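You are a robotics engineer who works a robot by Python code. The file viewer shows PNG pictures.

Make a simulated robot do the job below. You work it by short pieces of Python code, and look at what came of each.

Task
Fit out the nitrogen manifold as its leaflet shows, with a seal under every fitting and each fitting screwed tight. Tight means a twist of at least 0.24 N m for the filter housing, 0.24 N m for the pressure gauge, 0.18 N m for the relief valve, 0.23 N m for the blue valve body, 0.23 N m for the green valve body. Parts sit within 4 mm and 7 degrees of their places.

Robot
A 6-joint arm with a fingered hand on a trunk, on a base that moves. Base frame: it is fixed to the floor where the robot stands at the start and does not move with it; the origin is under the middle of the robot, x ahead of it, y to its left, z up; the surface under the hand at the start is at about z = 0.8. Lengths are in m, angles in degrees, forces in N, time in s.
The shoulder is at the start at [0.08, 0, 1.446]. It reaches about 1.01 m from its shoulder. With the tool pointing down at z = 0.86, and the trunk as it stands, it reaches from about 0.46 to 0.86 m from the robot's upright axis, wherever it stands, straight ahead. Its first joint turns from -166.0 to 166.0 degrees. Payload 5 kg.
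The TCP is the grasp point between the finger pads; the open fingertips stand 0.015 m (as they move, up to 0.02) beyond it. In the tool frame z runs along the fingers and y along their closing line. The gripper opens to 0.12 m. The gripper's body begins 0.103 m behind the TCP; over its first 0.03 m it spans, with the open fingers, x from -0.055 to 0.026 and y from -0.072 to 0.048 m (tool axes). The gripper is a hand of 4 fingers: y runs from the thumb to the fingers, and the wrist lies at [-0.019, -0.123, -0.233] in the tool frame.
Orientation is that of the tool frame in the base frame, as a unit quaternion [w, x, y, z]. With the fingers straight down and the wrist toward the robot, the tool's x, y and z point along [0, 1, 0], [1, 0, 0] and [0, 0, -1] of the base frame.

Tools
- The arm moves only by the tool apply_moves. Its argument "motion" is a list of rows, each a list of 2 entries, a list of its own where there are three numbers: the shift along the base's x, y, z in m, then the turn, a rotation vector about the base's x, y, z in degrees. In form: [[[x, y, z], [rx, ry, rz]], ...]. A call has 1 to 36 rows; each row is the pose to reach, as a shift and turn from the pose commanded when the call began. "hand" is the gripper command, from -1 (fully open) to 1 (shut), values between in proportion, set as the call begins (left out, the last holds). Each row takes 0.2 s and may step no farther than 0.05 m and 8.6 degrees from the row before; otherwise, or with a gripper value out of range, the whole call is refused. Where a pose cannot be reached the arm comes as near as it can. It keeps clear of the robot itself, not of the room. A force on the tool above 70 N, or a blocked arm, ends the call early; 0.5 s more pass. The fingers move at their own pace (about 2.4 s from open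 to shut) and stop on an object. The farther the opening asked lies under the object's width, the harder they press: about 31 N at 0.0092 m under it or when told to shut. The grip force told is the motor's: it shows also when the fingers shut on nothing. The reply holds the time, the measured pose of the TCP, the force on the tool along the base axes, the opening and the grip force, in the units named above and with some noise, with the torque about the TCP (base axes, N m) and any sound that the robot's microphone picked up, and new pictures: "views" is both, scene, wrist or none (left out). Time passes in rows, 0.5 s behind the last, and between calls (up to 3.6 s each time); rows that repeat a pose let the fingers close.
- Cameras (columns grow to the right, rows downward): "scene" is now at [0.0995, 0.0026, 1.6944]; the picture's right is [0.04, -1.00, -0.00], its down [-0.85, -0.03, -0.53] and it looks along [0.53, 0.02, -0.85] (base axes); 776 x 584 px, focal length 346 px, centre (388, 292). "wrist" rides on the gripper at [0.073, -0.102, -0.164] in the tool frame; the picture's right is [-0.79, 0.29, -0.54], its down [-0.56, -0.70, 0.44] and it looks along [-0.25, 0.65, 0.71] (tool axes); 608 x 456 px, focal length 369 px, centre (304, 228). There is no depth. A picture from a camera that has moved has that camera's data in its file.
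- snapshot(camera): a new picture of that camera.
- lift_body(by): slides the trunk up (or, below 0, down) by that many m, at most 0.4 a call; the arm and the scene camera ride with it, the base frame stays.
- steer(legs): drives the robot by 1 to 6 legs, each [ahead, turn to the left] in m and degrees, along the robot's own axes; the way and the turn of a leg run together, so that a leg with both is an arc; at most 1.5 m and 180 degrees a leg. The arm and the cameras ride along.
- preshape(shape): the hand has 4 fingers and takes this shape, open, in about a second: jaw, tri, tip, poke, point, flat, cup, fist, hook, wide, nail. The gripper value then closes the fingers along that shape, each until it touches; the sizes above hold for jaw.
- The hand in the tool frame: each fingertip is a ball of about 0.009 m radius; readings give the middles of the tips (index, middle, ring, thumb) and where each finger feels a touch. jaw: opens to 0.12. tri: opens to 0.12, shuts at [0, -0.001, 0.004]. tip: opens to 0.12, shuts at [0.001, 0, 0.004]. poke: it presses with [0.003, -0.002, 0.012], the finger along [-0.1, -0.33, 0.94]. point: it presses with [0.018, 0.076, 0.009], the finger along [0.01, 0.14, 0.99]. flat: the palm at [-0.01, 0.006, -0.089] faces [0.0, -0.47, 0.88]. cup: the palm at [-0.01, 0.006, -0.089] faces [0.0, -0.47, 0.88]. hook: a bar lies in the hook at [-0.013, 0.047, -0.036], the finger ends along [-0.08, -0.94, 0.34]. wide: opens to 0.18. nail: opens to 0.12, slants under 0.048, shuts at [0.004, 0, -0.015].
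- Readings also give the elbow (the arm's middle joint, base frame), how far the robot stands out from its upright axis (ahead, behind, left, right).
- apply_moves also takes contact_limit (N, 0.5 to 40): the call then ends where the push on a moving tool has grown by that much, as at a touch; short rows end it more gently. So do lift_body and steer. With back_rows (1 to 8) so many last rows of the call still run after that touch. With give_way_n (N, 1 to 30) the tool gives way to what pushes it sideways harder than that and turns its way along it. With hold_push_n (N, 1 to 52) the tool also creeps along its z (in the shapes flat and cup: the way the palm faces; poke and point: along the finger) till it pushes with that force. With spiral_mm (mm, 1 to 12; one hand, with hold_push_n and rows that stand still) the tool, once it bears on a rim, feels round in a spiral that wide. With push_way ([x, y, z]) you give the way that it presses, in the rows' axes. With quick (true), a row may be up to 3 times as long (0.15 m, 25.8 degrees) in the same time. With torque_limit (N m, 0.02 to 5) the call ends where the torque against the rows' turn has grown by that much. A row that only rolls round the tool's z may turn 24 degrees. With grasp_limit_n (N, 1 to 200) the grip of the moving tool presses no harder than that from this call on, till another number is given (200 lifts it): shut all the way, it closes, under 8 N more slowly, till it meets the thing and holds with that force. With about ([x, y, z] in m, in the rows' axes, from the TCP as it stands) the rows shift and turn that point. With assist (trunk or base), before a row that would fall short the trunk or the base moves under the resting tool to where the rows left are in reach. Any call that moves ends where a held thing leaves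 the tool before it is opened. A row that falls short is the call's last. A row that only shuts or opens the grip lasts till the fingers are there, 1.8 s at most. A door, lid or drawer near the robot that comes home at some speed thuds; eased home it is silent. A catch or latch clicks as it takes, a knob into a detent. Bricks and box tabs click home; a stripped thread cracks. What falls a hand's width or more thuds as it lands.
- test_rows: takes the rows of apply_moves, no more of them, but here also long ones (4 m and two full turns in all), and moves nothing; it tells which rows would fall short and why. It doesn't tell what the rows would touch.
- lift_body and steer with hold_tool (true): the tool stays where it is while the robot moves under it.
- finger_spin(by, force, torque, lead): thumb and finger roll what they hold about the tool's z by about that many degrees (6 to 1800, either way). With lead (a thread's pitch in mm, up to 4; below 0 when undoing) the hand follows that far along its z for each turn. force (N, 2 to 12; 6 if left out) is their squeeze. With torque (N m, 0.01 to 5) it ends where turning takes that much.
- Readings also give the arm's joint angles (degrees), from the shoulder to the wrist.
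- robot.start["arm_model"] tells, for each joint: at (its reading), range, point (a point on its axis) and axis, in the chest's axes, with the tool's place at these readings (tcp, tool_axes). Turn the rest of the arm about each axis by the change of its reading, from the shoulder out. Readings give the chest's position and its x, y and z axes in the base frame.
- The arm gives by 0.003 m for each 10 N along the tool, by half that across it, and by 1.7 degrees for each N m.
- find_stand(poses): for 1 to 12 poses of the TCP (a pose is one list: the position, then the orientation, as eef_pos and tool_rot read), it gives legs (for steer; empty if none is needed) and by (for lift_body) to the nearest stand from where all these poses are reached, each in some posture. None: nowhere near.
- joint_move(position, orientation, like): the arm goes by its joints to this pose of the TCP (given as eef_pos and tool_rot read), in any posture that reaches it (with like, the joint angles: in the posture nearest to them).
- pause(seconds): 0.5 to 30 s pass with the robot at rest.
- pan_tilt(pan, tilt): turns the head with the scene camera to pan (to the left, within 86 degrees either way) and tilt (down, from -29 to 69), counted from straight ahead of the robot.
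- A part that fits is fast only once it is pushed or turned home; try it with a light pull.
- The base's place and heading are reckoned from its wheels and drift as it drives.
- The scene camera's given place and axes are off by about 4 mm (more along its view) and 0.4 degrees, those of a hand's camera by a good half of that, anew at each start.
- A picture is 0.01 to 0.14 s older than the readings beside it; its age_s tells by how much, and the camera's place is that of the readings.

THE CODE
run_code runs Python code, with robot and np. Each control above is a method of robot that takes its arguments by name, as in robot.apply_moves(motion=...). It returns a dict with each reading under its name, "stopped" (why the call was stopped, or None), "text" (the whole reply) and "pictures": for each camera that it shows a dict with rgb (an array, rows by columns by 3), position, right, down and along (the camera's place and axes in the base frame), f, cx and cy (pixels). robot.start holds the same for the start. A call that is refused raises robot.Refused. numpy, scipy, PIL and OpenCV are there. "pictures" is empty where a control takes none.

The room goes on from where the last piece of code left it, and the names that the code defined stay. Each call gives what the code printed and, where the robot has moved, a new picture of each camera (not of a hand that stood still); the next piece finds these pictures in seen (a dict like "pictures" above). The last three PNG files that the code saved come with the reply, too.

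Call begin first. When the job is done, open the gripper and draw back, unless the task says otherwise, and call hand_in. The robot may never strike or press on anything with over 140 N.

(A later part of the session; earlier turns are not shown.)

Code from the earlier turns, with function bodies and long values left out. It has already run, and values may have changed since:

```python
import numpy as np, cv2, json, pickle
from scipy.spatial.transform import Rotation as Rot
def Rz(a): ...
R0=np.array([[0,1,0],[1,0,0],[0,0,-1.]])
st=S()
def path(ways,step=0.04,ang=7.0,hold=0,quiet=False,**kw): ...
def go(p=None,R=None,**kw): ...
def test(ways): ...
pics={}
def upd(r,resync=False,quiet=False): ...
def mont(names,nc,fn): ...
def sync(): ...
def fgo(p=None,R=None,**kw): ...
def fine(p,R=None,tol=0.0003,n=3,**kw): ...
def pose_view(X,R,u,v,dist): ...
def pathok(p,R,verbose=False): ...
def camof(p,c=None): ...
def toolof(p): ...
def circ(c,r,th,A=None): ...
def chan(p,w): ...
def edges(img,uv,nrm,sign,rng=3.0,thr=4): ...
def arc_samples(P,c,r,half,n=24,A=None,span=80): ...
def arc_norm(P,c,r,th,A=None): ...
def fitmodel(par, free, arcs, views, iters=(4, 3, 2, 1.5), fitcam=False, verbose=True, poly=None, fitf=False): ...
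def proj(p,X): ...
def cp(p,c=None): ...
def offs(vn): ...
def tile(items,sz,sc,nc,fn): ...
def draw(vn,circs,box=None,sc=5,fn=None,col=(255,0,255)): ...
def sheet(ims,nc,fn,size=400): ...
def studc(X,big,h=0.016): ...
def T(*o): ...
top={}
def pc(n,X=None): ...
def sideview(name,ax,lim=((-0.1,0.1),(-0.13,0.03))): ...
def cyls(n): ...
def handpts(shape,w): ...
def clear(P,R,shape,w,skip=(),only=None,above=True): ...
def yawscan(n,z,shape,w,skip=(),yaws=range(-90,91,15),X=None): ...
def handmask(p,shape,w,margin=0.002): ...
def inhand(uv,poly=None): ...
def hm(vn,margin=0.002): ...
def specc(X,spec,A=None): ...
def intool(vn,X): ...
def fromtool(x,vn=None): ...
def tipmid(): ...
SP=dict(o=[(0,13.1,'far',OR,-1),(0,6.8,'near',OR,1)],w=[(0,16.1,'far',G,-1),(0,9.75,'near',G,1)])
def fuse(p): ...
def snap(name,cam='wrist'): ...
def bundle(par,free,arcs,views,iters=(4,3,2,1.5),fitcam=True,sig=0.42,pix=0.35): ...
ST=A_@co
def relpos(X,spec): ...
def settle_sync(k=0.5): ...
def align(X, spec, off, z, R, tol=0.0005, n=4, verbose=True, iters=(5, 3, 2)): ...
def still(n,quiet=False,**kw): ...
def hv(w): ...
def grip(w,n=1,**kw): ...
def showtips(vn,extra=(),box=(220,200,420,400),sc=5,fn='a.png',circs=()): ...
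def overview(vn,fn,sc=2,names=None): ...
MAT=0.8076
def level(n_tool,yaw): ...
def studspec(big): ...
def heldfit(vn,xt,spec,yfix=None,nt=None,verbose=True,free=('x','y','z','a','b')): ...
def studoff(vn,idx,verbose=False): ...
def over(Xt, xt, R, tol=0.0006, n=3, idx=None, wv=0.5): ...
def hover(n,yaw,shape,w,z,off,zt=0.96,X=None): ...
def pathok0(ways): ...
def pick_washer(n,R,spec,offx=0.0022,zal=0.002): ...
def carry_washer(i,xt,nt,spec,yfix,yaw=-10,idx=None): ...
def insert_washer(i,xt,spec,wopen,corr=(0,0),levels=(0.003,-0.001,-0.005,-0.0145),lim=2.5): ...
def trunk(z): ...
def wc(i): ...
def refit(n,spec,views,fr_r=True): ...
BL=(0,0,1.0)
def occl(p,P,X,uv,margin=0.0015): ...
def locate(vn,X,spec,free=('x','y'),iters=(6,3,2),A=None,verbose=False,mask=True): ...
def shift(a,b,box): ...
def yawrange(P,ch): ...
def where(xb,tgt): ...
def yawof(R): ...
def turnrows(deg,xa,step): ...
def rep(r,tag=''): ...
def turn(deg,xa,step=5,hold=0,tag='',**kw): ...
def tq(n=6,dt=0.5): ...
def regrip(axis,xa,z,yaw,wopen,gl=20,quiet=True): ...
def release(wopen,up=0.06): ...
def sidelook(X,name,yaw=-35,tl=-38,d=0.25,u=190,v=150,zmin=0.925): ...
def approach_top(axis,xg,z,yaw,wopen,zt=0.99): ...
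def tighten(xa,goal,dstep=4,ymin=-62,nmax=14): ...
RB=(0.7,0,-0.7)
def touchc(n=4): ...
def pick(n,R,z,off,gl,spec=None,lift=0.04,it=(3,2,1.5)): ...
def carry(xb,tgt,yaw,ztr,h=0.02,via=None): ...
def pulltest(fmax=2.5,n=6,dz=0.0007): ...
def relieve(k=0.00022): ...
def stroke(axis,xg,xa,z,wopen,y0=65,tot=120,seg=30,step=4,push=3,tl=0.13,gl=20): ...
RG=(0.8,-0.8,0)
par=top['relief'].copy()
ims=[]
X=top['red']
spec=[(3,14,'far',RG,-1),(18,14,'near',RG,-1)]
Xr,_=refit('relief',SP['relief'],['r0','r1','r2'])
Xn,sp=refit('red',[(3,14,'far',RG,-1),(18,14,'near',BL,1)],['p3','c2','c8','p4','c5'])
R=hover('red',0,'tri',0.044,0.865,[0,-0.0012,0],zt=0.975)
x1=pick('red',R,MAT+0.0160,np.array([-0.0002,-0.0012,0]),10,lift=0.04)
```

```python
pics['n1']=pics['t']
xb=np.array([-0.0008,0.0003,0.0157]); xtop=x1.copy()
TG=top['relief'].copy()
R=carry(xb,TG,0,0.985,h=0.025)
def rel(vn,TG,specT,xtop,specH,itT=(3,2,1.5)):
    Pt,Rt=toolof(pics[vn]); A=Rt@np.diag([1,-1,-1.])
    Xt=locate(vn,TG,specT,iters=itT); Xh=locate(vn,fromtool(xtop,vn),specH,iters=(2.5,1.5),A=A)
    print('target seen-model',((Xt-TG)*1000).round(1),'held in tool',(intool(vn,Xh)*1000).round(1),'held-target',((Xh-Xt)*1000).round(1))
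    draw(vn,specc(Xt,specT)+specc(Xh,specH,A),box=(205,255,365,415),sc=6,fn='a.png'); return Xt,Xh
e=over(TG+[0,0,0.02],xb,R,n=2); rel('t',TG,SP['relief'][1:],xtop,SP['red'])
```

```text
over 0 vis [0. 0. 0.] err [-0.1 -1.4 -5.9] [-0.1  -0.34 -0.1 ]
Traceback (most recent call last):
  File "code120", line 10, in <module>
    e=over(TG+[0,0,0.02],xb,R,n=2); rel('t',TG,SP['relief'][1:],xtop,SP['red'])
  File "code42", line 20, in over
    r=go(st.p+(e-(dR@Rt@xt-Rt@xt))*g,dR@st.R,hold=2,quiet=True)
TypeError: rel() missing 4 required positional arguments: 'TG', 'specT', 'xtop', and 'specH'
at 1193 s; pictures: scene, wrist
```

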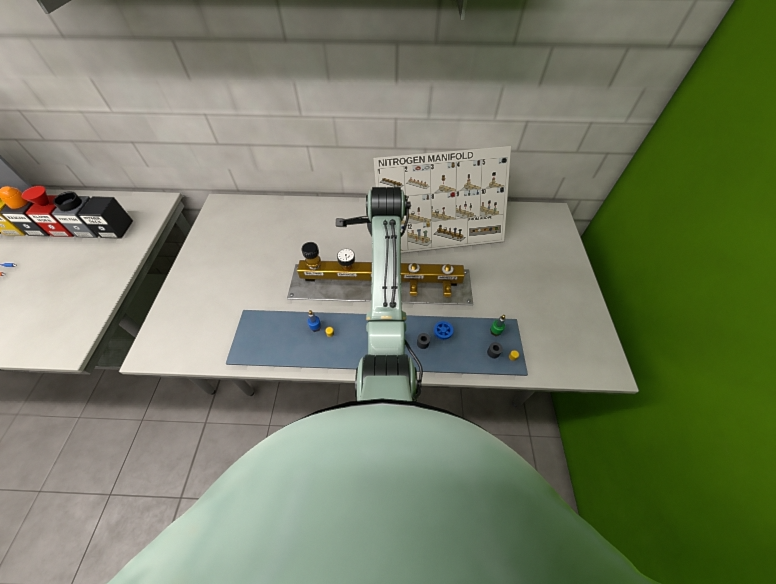

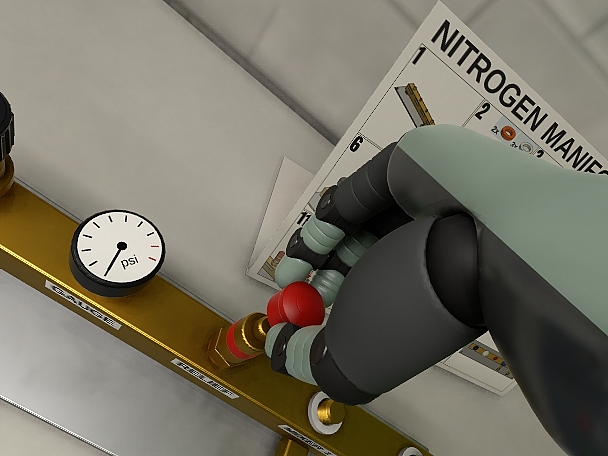

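```python
relv=rel
import dis,types,linecache
users=[k for k,v in list(globals().items()) if isinstance(v,types.FunctionType) and ('rel' in v.__code__.co_names or any(isinstance(c,types.CodeType) and 'rel' in c.co_names for c in v.__code__.co_consts))]
print(users)
dis.dis(path)
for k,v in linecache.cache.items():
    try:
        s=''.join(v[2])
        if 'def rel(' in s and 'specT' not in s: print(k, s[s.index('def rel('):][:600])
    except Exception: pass
```

```text
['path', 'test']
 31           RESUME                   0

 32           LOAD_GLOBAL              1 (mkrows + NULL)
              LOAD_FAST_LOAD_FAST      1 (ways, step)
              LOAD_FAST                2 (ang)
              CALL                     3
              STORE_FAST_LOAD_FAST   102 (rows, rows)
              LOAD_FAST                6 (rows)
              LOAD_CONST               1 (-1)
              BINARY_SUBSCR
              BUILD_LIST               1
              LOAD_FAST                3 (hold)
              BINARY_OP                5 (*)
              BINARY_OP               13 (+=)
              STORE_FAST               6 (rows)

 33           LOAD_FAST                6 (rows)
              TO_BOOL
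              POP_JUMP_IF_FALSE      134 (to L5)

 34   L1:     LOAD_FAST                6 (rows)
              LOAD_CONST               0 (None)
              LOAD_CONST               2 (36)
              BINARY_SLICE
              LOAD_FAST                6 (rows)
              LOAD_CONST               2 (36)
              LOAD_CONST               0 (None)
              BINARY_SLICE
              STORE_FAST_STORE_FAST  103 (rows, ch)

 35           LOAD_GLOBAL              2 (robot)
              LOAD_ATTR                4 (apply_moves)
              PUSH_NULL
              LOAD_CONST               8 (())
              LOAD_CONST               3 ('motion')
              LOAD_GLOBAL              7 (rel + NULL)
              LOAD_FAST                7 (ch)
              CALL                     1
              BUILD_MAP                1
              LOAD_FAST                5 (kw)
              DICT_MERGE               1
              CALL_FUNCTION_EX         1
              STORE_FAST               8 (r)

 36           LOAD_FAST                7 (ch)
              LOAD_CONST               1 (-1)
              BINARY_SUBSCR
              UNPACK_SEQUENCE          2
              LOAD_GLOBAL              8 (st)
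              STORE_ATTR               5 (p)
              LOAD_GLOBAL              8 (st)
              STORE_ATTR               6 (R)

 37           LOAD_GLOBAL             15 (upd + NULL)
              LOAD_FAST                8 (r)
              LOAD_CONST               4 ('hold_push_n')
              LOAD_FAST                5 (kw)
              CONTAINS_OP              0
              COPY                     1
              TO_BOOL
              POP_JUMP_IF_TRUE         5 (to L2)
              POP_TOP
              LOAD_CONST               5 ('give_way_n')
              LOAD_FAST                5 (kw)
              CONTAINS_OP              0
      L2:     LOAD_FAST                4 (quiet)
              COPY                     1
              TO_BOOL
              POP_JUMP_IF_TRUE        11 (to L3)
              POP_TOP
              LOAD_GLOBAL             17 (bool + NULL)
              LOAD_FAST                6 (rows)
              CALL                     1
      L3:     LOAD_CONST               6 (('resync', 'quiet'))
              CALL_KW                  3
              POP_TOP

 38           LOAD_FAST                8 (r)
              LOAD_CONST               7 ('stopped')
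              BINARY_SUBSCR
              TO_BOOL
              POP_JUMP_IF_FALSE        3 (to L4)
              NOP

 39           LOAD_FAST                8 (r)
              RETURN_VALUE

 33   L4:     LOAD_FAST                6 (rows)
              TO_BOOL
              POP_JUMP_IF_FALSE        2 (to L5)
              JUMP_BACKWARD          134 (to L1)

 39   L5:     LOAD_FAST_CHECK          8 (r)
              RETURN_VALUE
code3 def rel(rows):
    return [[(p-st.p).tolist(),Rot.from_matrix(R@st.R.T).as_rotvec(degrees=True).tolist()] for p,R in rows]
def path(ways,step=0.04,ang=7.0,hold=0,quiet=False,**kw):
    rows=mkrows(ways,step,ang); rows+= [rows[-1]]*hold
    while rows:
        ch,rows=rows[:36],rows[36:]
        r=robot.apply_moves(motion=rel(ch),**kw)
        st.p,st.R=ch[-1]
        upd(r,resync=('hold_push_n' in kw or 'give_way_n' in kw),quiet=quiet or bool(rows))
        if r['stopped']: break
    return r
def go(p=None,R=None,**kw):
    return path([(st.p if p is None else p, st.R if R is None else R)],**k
at 1193 s; pictures: none, as the robot has not moved
```

```python
def rel(rows):
    return [[(p-st.p).tolist(),Rot.from_matrix(R@st.R.T).as_rotvec(degrees=True).tolist()] for p,R in rows]
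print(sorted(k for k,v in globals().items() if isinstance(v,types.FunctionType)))
e=over(TG+[0,0,0.015],xb,R,n=3); relv('t',TG,SP['relief'][1:],xtop,SP['red'])
```

```text
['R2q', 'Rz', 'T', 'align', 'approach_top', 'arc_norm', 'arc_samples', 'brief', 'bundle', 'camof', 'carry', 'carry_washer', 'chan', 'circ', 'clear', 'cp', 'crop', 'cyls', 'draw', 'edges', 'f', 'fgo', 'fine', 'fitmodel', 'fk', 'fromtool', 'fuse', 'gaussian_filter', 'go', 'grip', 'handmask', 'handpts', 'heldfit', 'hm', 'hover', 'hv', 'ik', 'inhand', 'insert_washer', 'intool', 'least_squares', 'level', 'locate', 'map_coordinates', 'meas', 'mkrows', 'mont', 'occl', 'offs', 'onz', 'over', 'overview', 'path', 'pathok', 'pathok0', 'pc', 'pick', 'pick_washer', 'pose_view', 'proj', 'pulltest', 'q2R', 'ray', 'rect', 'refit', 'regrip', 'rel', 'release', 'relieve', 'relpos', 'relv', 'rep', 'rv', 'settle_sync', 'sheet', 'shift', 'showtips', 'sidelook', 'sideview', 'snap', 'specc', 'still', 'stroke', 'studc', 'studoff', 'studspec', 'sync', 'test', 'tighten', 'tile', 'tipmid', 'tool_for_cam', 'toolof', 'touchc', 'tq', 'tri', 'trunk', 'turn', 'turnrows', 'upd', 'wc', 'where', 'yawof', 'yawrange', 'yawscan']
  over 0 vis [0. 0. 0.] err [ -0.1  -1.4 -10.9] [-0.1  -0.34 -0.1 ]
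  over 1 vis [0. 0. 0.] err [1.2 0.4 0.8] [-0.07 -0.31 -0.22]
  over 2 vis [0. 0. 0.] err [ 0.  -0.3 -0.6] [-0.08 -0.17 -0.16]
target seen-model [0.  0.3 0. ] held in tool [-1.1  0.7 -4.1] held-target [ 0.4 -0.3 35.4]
at 1194 s; pictures: scene, wrist, a.png
```

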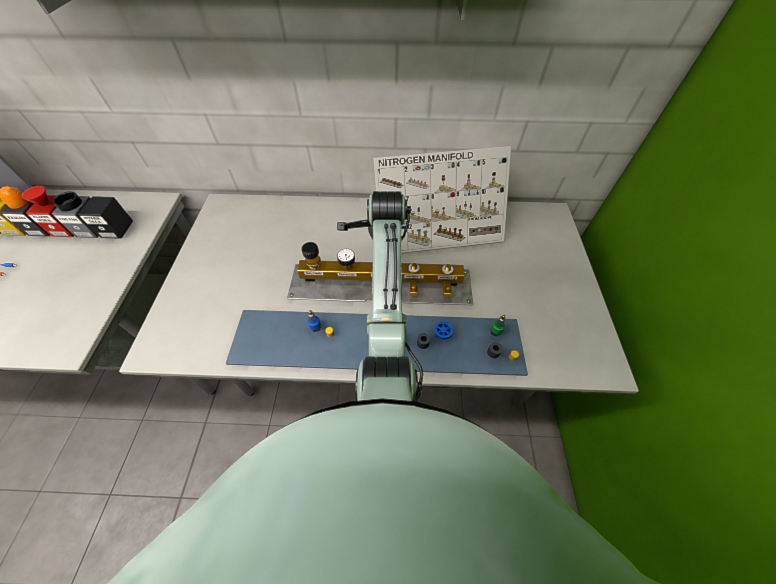

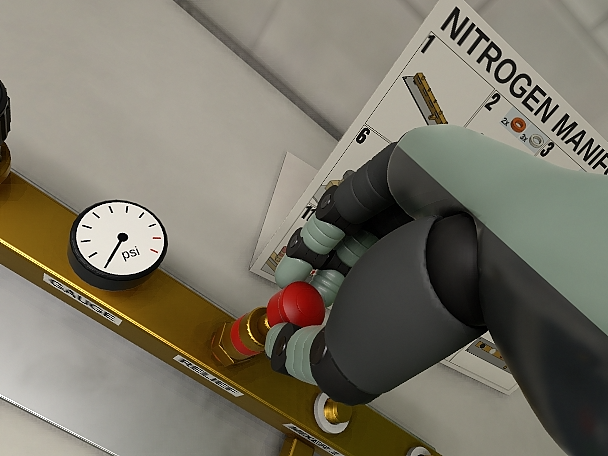

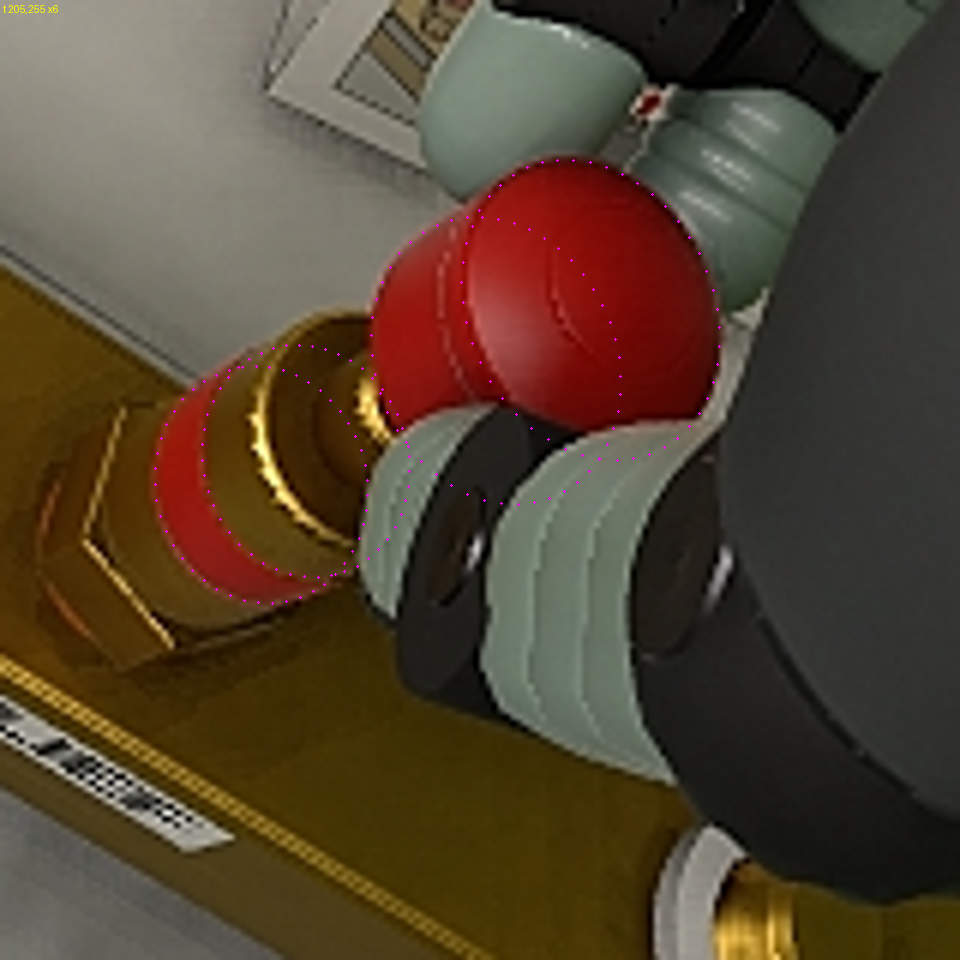

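```python
still(2,quiet=True,hand=1.0,grasp_limit_n=14)
go(st.p+[0,0,-0.011],step=0.004,hold=2,quiet=True)
e=over(TG+[0,0.0002,0.003],xb,R,n=3); relv('t',TG,SP['relief'][1:],xtop,SP['red'])
r=go(st.p+[0,0,-0.017],step=0.001,contact_limit=4,hold=1,quiet=True); rep(r,'down'); where(xb,TG); relv('t',TG,SP['relief'][1:],xtop,SP['red'])
```

```text
over 0 vis [0. 0. 0.] err [-0.7  1.2 -1.2] [-0.08 -0.24 -0.14]
  over 1 vis [0. 0. 0.] err [0.6 1.5 0.2] [-0.13 -0.25 -0.12]
  over 2 vis [0. 0. 0.] err [ 0.8  0.1 -0.2] [-0.05 -0.26 -0.12]
  over 3 vis [0. 0. 0.] err [-1.1 -0.5 -0.3] [-0.15 -0.29 -0.15]
target seen-model [0.8 0.6 0. ] held in tool [-1.1  0.8 -4.1] held-target [ 0.9 -0.3 23.1]
t=1201.8 p [0.762  0.0177 0.9363] dR [0.2 0.3 0.2] F [-3.5, -1.5, 1.1] T [0.0, -0.07, 0.03] open 0.021 ff 13.9 stop: stopped in row 17: the force on the tool changed by as much as was asked; the commanded pose now lies on the row's line, as far along as the tool got
   | touch: [[0.0075, 0.0099, 0.0024], [-0.0097, 0.0114, 0.0033], -, [-0.0001, -0.0147, 0.0022]]
   | joints allow a turn about the tool's z of: [100.0, -80.0]
   | heard: snap
   | stopped in row 17: the force on the tool changed by as much as was asked; the commanded pose now lies on the row's line, as far along as the tool got
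down t1201.8 p [762.   17.7 936.3] yaw 0.2 tilt [-0.3  0.2] F [-3.5, -1.5, 1.1] T [0.0, -0.07, 0.03] op 0.021 ff 13.9 heard: snap stopped in row 17: the force on the tool changed by as much as was asked; the commanded pose now lies on the row's line, as far along as the tool got
bottom-stud top mm [  0.6   1.  -11.9] yaw 0.1
target seen-model [0.2 0.6 0. ] held in tool [-1.6  0.6 -4.1] held-target [ 0.7 -0.5  7.8]
at 1202 s; pictures: scene, wrist, a.png
```

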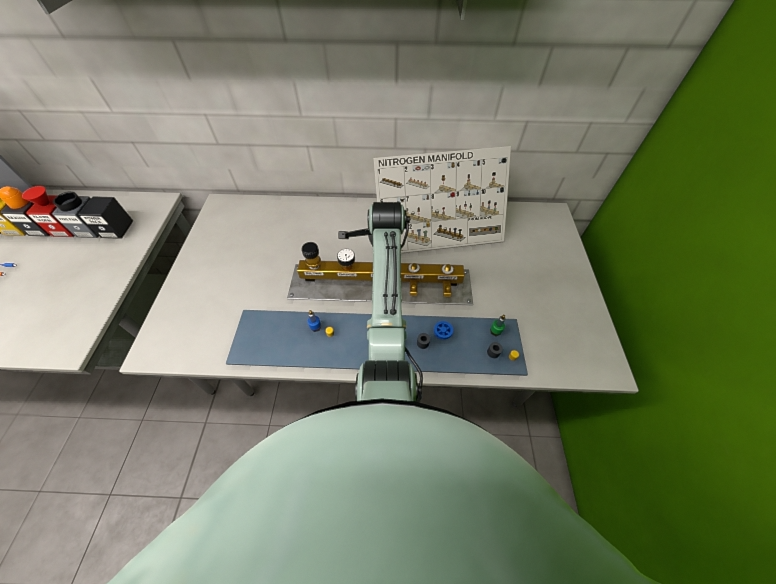

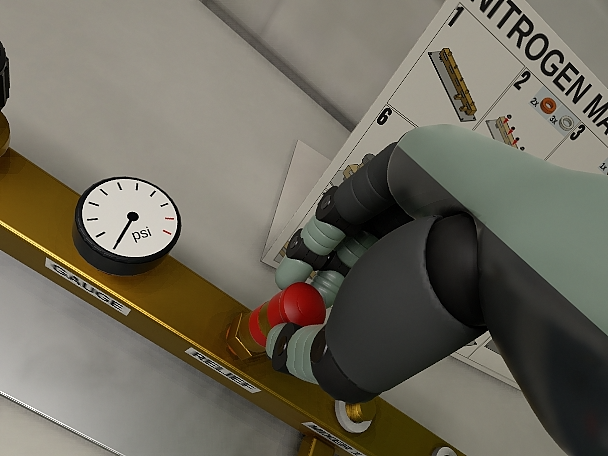

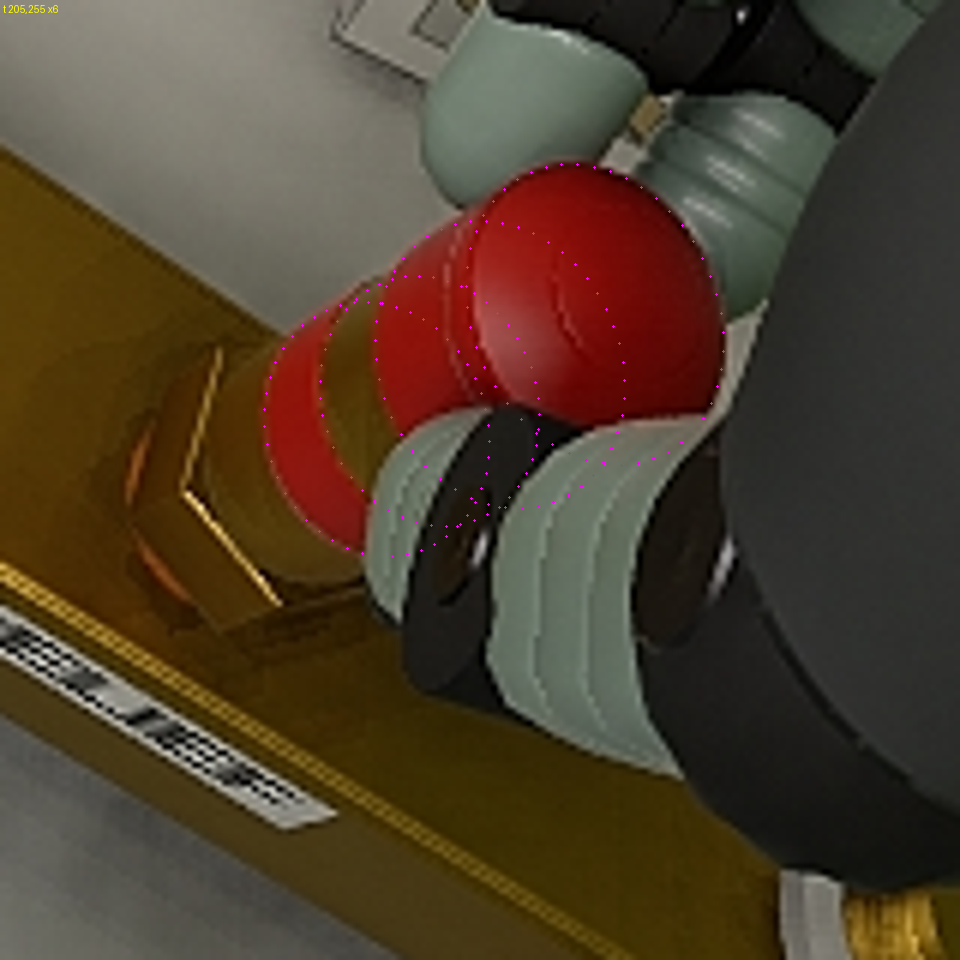

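```python
def seat(xb,TG,push=7,pull=2.0):
    relieve(); r=still(8,quiet=True,hold_push_n=push); rep(r,'push'); where(xb,TG)
    ok=pulltest(pull,n=9); print('holds',ok); where(xb,TG)
    r=still(10,quiet=True,hold_push_n=push-1); rep(r,'push'); where(xb,TG); return ok
ok=seat(xb,TG)
if ok:
    release(0.046,up=0.045); top['red']=np.array([TG[0],TG[1],0.9395]); still(1,quiet=True); snap('t')
    draw('t',specc(top['red'],SP['red']),box=(185,255,345,415),sc=6,fn='a.png')
```

```text
relieve t1203.5 p [762.1  17.7 936.2] yaw 0.2 tilt [-0.3  0.2] F [-3.59, 0.09, 0.43] T [0.03, -0.03, 0.03] op 0.0209 ff 13.8
push t1205.4 p [762.4  18.9 935.7] yaw 0.2 tilt [-0.1  0.1] F [-3.09, -0.13, 5.34] T [-0.06, 0.01, 0.01] op 0.0209 ff 13.9
bottom-stud top mm [  1.4   0.5 -13.1] yaw 0.2
pull t1206.3 p [762.7  18.8 935.9] yaw 0.2 tilt [-0.2 -0. ] F [-3.94, -0.2, 6.88] T [-0.03, 0.03, 0.0] op 0.0196 ff 13.8
pull t1207.2 p [762.5  18.8 936.1] yaw 0.2 tilt [-0.2 -0.1] F [-2.61, -0.13, 5.38] T [-0.06, -0.03, 0.05] op 0.019 ff 14.3
pull t1208.1 p [762.7  18.3 936.8] yaw 0.2 tilt [-0.2 -0.1] F [-1.92, -0.35, 3.73] T [-0.02, 0.0, 0.03] op 0.0192 ff 14.4
pull t1209.0 p [762.9  18.1 936.7] yaw 0.3 tilt [-0.2  0.1] F [-2.99, 0.54, 3.33] T [0.01, 0.0, 0.04] op 0.0189 ff 14.2
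pull t1209.9 p [762.6  18.1 936.8] yaw 0.2 tilt [-0.2  0.1] F [-2.44, 0.1, 3.29] T [0.03, -0.02, 0.02] op 0.0185 ff 14.3
pull t1210.8 p [762.7  18.  936.9] yaw 0.3 tilt [-0.2  0.1] F [-3.47, 1.12, 1.79] T [-0.03, 0.0, 0.04] op 0.0185 ff 14.3
pull t1211.7 p [762.7  18.  937.1] yaw 0.2 tilt [-0.2  0.1] F [-3.39, 0.03, 0.44] T [-0.01, -0.01, 0.01] op 0.0185 ff 14.2
pull t1212.6 p [762.4  18.1 937.2] yaw 0.2 tilt [-0.3 -0. ] F [-1.76, -0.52, -0.01] T [-0.01, -0.04, 0.04] op 0.0187 ff 14.1
pull t1213.5 p [762.3  18.  937.3] yaw 0.2 tilt [-0.3 -0. ] F [-1.11, -0.09, -1.88] T [0.0, -0.04, 0.03] op 0.0187 ff 13.9
holds False
bottom-stud top mm [  0.7   0.1 -11. ] yaw 0.2
push t1215.7 p [762.6  18.1 936.5] yaw 0.3 tilt [0.1 0.1] F [-2.47, 0.03, 5.24] T [-0.02, -0.01, 0.02] op 0.0187 ff 14.6
bottom-stud top mm [  1.4   0.5 -11.5] yaw 0.3
at 1216 s; pictures: scene, wrist
```

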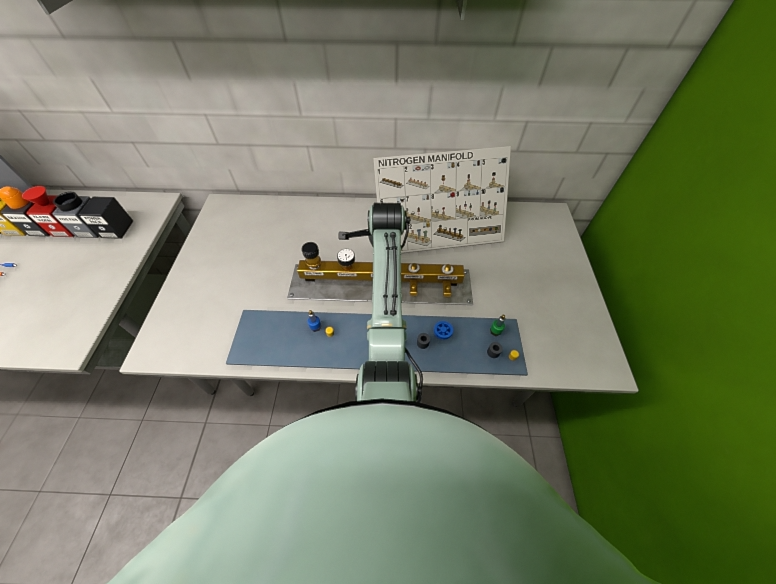

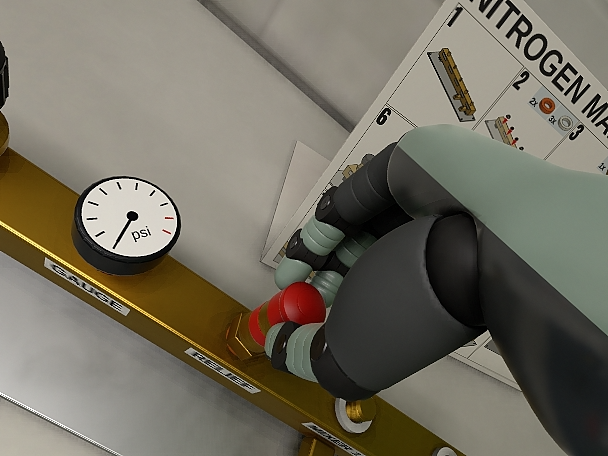

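```python
release(0.046,up=0.045); top['red']=np.array([TG[0],TG[1],0.9400]); still(1,quiet=True); snap('t')
ims=[draw('t',specc(top['red'],SP['red']),box=(185,255,345,415),sc=4)]
X=top['blue']; spec=[(1.2,4,'far',BL,1),(47,15.5,'far',RB,1),(69,15.5,'near',BL,-1)]
for vn in ('p1','p2','c1','c2','c5','c8','n1'):
    u,v=proj(cp(pics[vn]),X-[0,0,0.04]); ims.append(draw(vn,specc(X,spec),box=(int(u-75),int(v-75),int(u+75),int(v+75)),sc=4))
sheet(ims,3,'a.png',600)
```

```text
at 1220 s; pictures: scene, wrist, a.png
```

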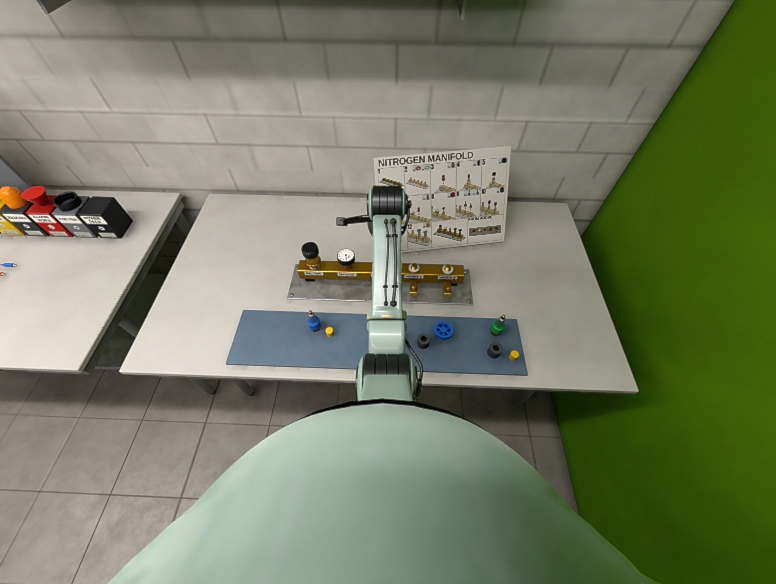

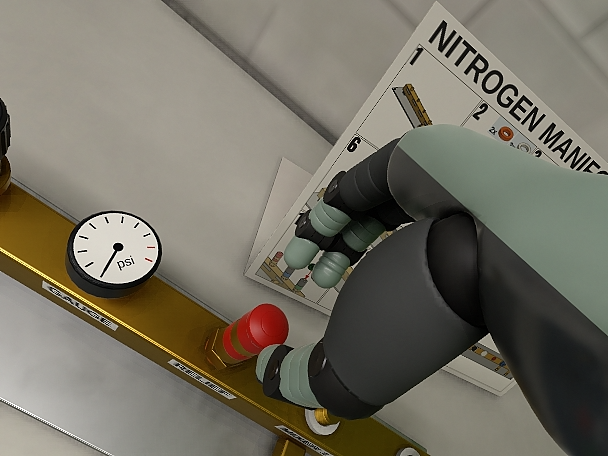

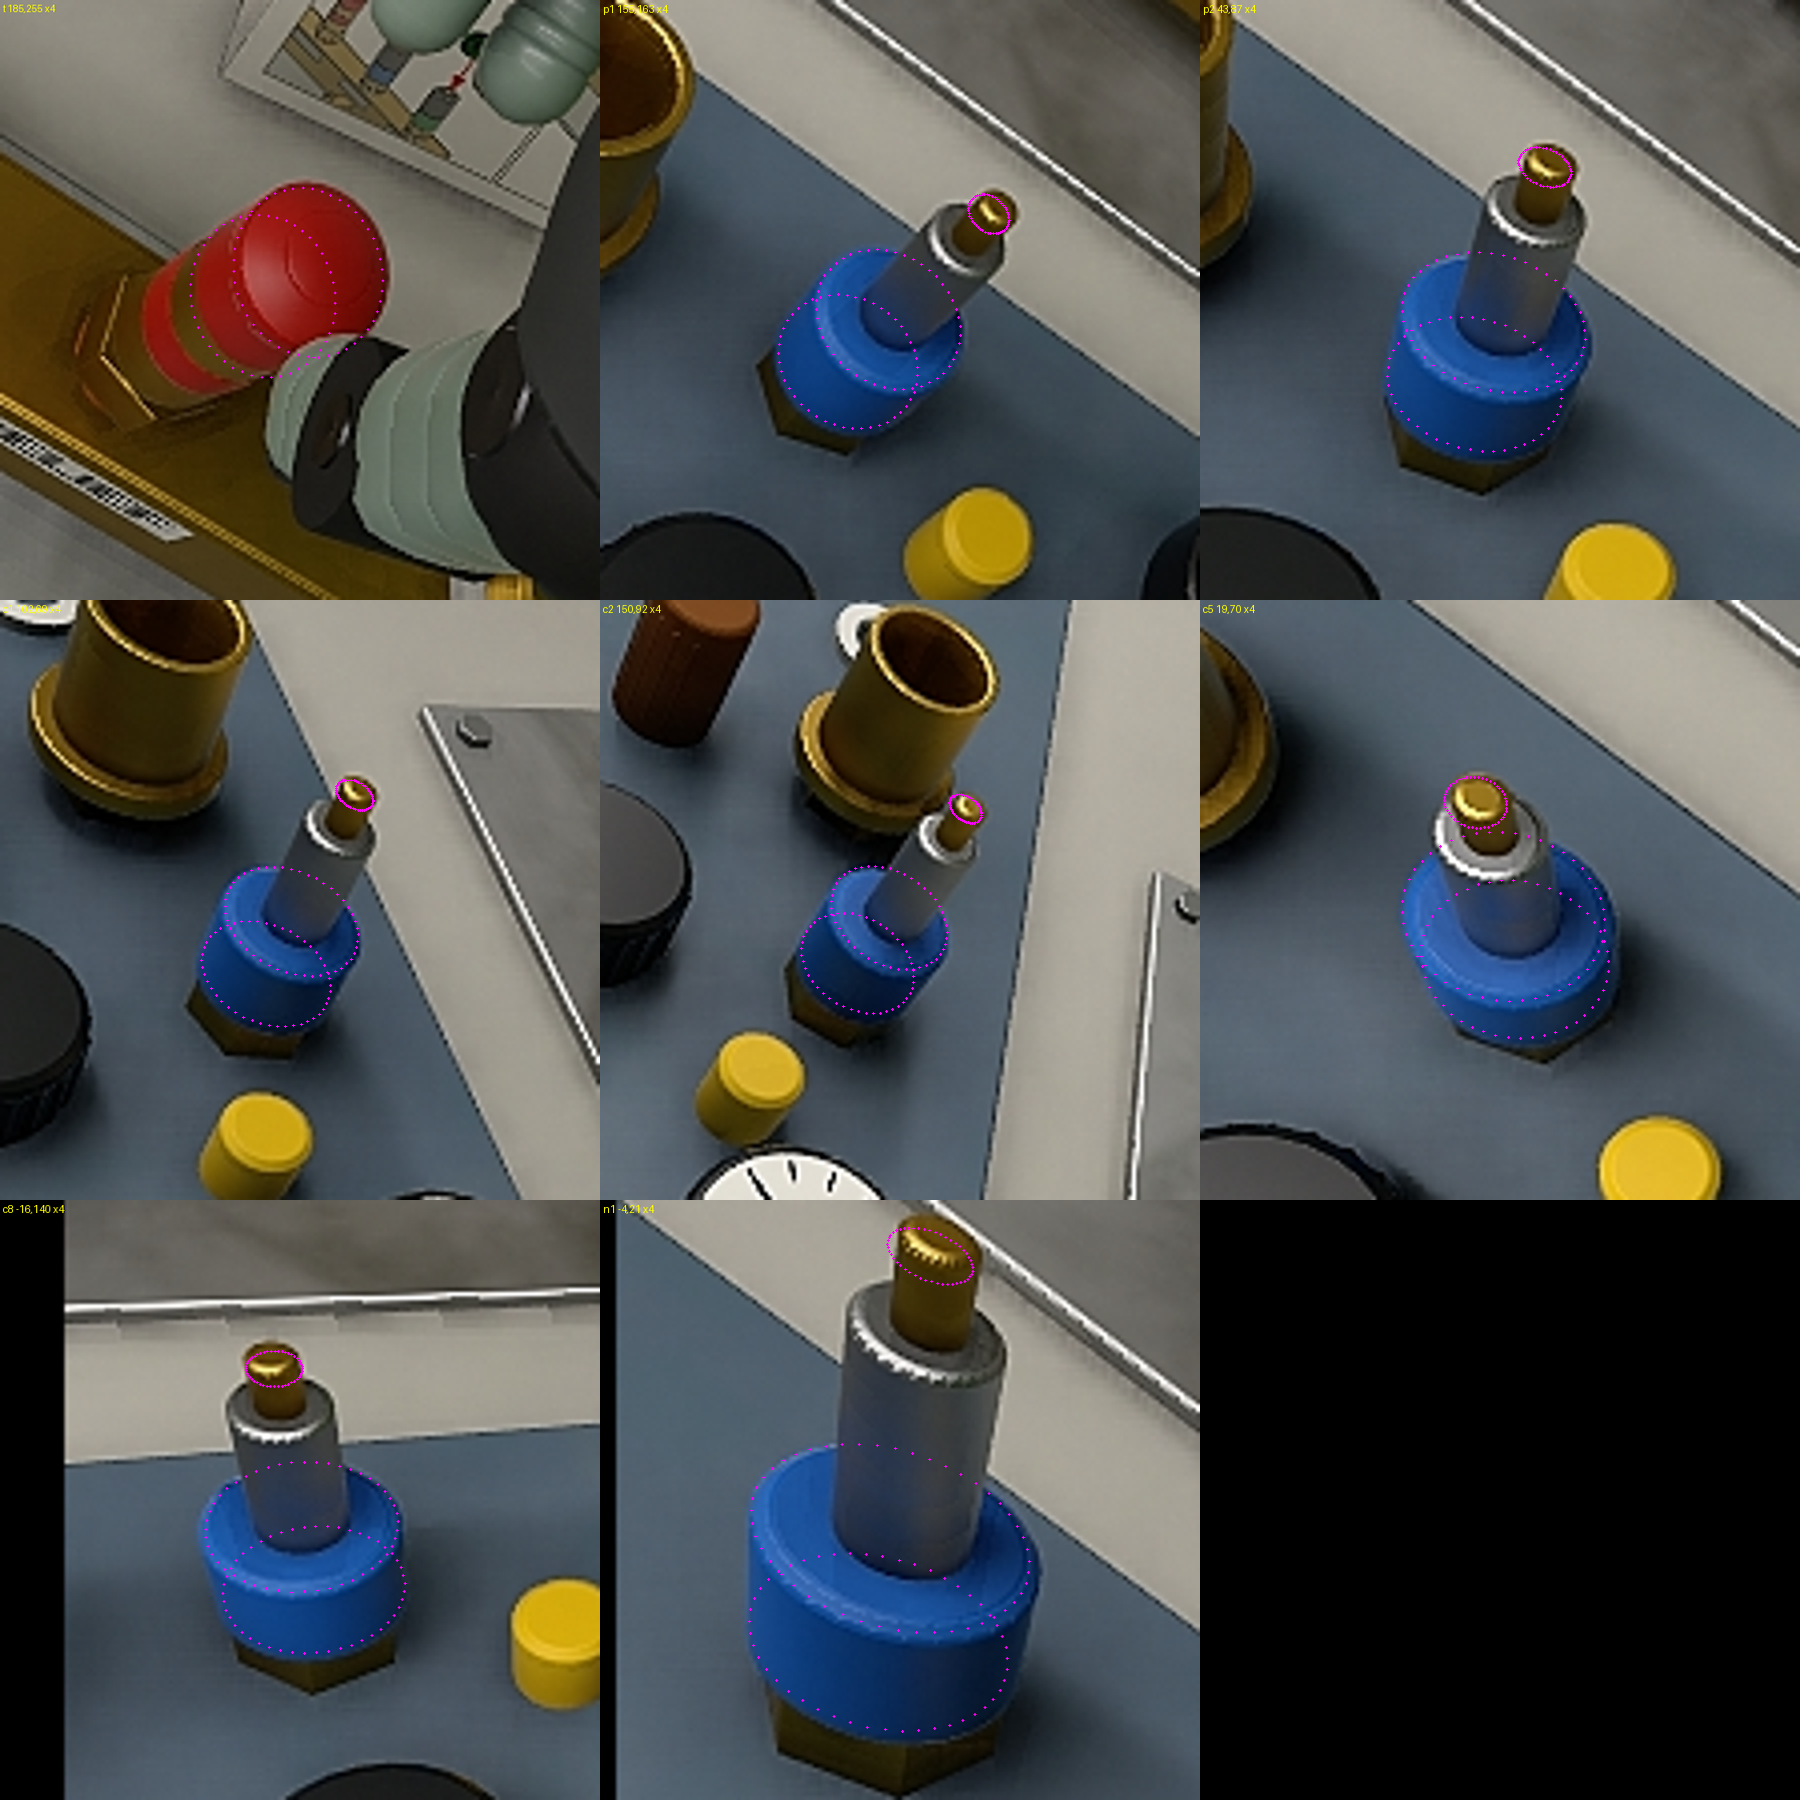

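```python
Xn,sp=refit('blue',[(1.2,4.2,'far',BL,1),(48,16,'far',RB,1),(70,16,'near',RB,1)],['p1','p2','c1','c2','c5','c8','n1']); print(Xn,sp)
GN=(-0.5,1.0,-0.5)
Xg,spg=refit('green',[(1.2,4.2,'far',BL,1),(48,16,'far',GN,-1),(70,16,'near',GN,-1)],['p3','p6','p7','c7']); print(Xg,spg)
ims=[]
for vn in ('p1','c5','n1'):
    u,v=proj(cp(pics[vn]),Xn-[0,0,0.04]); ims.append(draw(vn,specc(Xn,sp),box=(int(u-75),int(v-75),int(u+75),int(v+75)),sc=4))
for vn in ('p6','p7','c7'):
    u,v=proj(cp(pics[vn]),Xg-[0,0,0.04]); ims.append(draw(vn,specc(Xg,spg),box=(int(u-75),int(v-75),int(u+75),int(v+75)),sc=4))
sheet(ims,3,'a.png',600)
yawscan('blue',0.842,'tri',0.05); yawscan('green',0.842,'tri',0.05)
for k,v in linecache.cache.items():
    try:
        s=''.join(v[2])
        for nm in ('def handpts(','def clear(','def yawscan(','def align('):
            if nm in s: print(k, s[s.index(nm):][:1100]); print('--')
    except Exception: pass
```

```text
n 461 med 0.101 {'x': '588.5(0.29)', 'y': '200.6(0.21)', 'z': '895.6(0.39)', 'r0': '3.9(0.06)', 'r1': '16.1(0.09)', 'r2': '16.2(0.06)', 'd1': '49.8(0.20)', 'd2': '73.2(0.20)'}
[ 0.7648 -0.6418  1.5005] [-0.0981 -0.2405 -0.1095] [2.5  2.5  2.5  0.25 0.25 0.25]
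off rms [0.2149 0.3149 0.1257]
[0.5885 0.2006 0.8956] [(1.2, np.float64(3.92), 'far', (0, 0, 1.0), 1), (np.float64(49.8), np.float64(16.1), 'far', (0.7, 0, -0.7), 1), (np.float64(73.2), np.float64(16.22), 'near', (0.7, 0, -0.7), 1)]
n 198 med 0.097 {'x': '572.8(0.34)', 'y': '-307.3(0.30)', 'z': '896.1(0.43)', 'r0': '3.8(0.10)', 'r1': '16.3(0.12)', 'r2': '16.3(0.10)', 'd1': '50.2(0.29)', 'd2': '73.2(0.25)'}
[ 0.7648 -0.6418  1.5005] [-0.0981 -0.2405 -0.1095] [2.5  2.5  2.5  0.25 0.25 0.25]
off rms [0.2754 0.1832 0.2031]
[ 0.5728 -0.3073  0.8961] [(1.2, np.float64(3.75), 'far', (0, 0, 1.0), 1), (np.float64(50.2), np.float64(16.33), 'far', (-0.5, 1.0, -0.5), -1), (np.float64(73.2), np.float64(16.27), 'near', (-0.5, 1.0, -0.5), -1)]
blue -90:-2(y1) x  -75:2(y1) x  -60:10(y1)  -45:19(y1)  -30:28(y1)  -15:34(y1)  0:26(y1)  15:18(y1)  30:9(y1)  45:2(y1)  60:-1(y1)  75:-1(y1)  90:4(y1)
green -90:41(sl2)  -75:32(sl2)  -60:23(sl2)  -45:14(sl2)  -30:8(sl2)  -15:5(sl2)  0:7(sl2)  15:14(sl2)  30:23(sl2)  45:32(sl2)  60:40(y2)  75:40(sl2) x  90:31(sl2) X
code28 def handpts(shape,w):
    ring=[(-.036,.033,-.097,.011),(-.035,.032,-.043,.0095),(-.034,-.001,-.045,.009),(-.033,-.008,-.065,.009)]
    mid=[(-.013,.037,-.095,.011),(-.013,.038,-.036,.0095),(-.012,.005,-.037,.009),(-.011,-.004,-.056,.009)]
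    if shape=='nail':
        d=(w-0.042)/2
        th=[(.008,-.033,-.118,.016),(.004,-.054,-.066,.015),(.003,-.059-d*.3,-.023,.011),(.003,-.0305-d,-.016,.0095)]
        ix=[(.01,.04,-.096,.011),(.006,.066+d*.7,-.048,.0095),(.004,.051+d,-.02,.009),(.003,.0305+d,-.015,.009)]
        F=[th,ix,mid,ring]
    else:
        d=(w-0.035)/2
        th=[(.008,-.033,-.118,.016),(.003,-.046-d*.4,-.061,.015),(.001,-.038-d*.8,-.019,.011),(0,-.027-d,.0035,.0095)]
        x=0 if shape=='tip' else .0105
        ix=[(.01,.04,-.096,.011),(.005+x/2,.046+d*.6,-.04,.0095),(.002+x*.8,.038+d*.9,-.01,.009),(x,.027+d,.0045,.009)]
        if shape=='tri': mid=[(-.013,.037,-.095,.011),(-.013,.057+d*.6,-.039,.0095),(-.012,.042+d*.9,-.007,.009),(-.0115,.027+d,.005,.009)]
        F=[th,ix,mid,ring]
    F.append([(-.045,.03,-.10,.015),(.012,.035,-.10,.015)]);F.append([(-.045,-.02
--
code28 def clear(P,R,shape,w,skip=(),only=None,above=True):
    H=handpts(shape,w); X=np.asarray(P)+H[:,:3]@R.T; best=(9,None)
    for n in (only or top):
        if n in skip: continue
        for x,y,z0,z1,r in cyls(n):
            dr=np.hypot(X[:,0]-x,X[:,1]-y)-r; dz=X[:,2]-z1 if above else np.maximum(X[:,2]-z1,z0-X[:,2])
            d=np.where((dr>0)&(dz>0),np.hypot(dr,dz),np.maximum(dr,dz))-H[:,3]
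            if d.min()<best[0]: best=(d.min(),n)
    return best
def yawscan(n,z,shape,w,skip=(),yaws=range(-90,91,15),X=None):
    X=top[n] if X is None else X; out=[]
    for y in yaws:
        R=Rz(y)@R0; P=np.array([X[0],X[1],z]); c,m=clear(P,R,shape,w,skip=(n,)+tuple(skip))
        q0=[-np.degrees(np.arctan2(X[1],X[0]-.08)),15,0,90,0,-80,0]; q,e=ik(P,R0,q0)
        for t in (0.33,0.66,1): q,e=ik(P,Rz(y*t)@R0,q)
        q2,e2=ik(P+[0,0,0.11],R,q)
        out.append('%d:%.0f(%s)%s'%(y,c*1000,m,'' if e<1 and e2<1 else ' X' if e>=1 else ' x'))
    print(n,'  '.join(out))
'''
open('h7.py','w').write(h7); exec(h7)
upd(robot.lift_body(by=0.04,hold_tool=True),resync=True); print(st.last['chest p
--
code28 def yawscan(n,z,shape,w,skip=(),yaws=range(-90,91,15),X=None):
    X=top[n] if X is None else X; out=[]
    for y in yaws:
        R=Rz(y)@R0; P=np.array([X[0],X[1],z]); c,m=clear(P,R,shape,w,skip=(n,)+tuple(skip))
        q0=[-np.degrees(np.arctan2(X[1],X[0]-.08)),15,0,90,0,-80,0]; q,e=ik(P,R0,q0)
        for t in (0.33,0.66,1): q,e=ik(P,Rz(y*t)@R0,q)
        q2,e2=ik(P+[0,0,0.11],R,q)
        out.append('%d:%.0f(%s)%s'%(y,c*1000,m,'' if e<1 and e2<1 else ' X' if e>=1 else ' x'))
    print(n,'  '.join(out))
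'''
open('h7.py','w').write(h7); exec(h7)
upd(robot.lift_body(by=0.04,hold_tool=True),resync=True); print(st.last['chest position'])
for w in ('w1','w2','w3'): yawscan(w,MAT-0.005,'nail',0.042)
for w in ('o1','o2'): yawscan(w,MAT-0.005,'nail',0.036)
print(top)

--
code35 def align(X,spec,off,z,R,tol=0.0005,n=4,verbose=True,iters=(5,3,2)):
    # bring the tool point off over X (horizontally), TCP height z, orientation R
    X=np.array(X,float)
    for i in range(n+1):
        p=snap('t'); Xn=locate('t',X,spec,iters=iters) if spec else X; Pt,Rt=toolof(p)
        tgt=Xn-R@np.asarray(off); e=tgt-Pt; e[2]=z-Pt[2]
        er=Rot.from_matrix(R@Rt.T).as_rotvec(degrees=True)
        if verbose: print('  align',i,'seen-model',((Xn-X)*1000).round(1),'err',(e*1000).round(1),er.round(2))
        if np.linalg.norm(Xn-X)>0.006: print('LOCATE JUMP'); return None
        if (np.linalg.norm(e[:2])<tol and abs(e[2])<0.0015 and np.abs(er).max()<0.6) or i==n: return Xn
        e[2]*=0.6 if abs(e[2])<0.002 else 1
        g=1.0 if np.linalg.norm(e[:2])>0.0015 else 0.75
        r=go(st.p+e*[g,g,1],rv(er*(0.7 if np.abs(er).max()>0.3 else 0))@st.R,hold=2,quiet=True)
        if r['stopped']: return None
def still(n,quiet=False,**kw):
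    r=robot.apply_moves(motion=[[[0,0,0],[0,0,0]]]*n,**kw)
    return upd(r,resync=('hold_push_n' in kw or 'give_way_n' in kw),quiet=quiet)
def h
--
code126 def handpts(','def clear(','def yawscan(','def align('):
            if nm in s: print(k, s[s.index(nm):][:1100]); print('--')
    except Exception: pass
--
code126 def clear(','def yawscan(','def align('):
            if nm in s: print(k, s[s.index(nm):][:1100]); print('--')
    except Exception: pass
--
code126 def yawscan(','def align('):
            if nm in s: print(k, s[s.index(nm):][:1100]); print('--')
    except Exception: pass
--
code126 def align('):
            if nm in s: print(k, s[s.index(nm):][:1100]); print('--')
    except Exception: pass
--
at 1220 s; pictures: a.png
```

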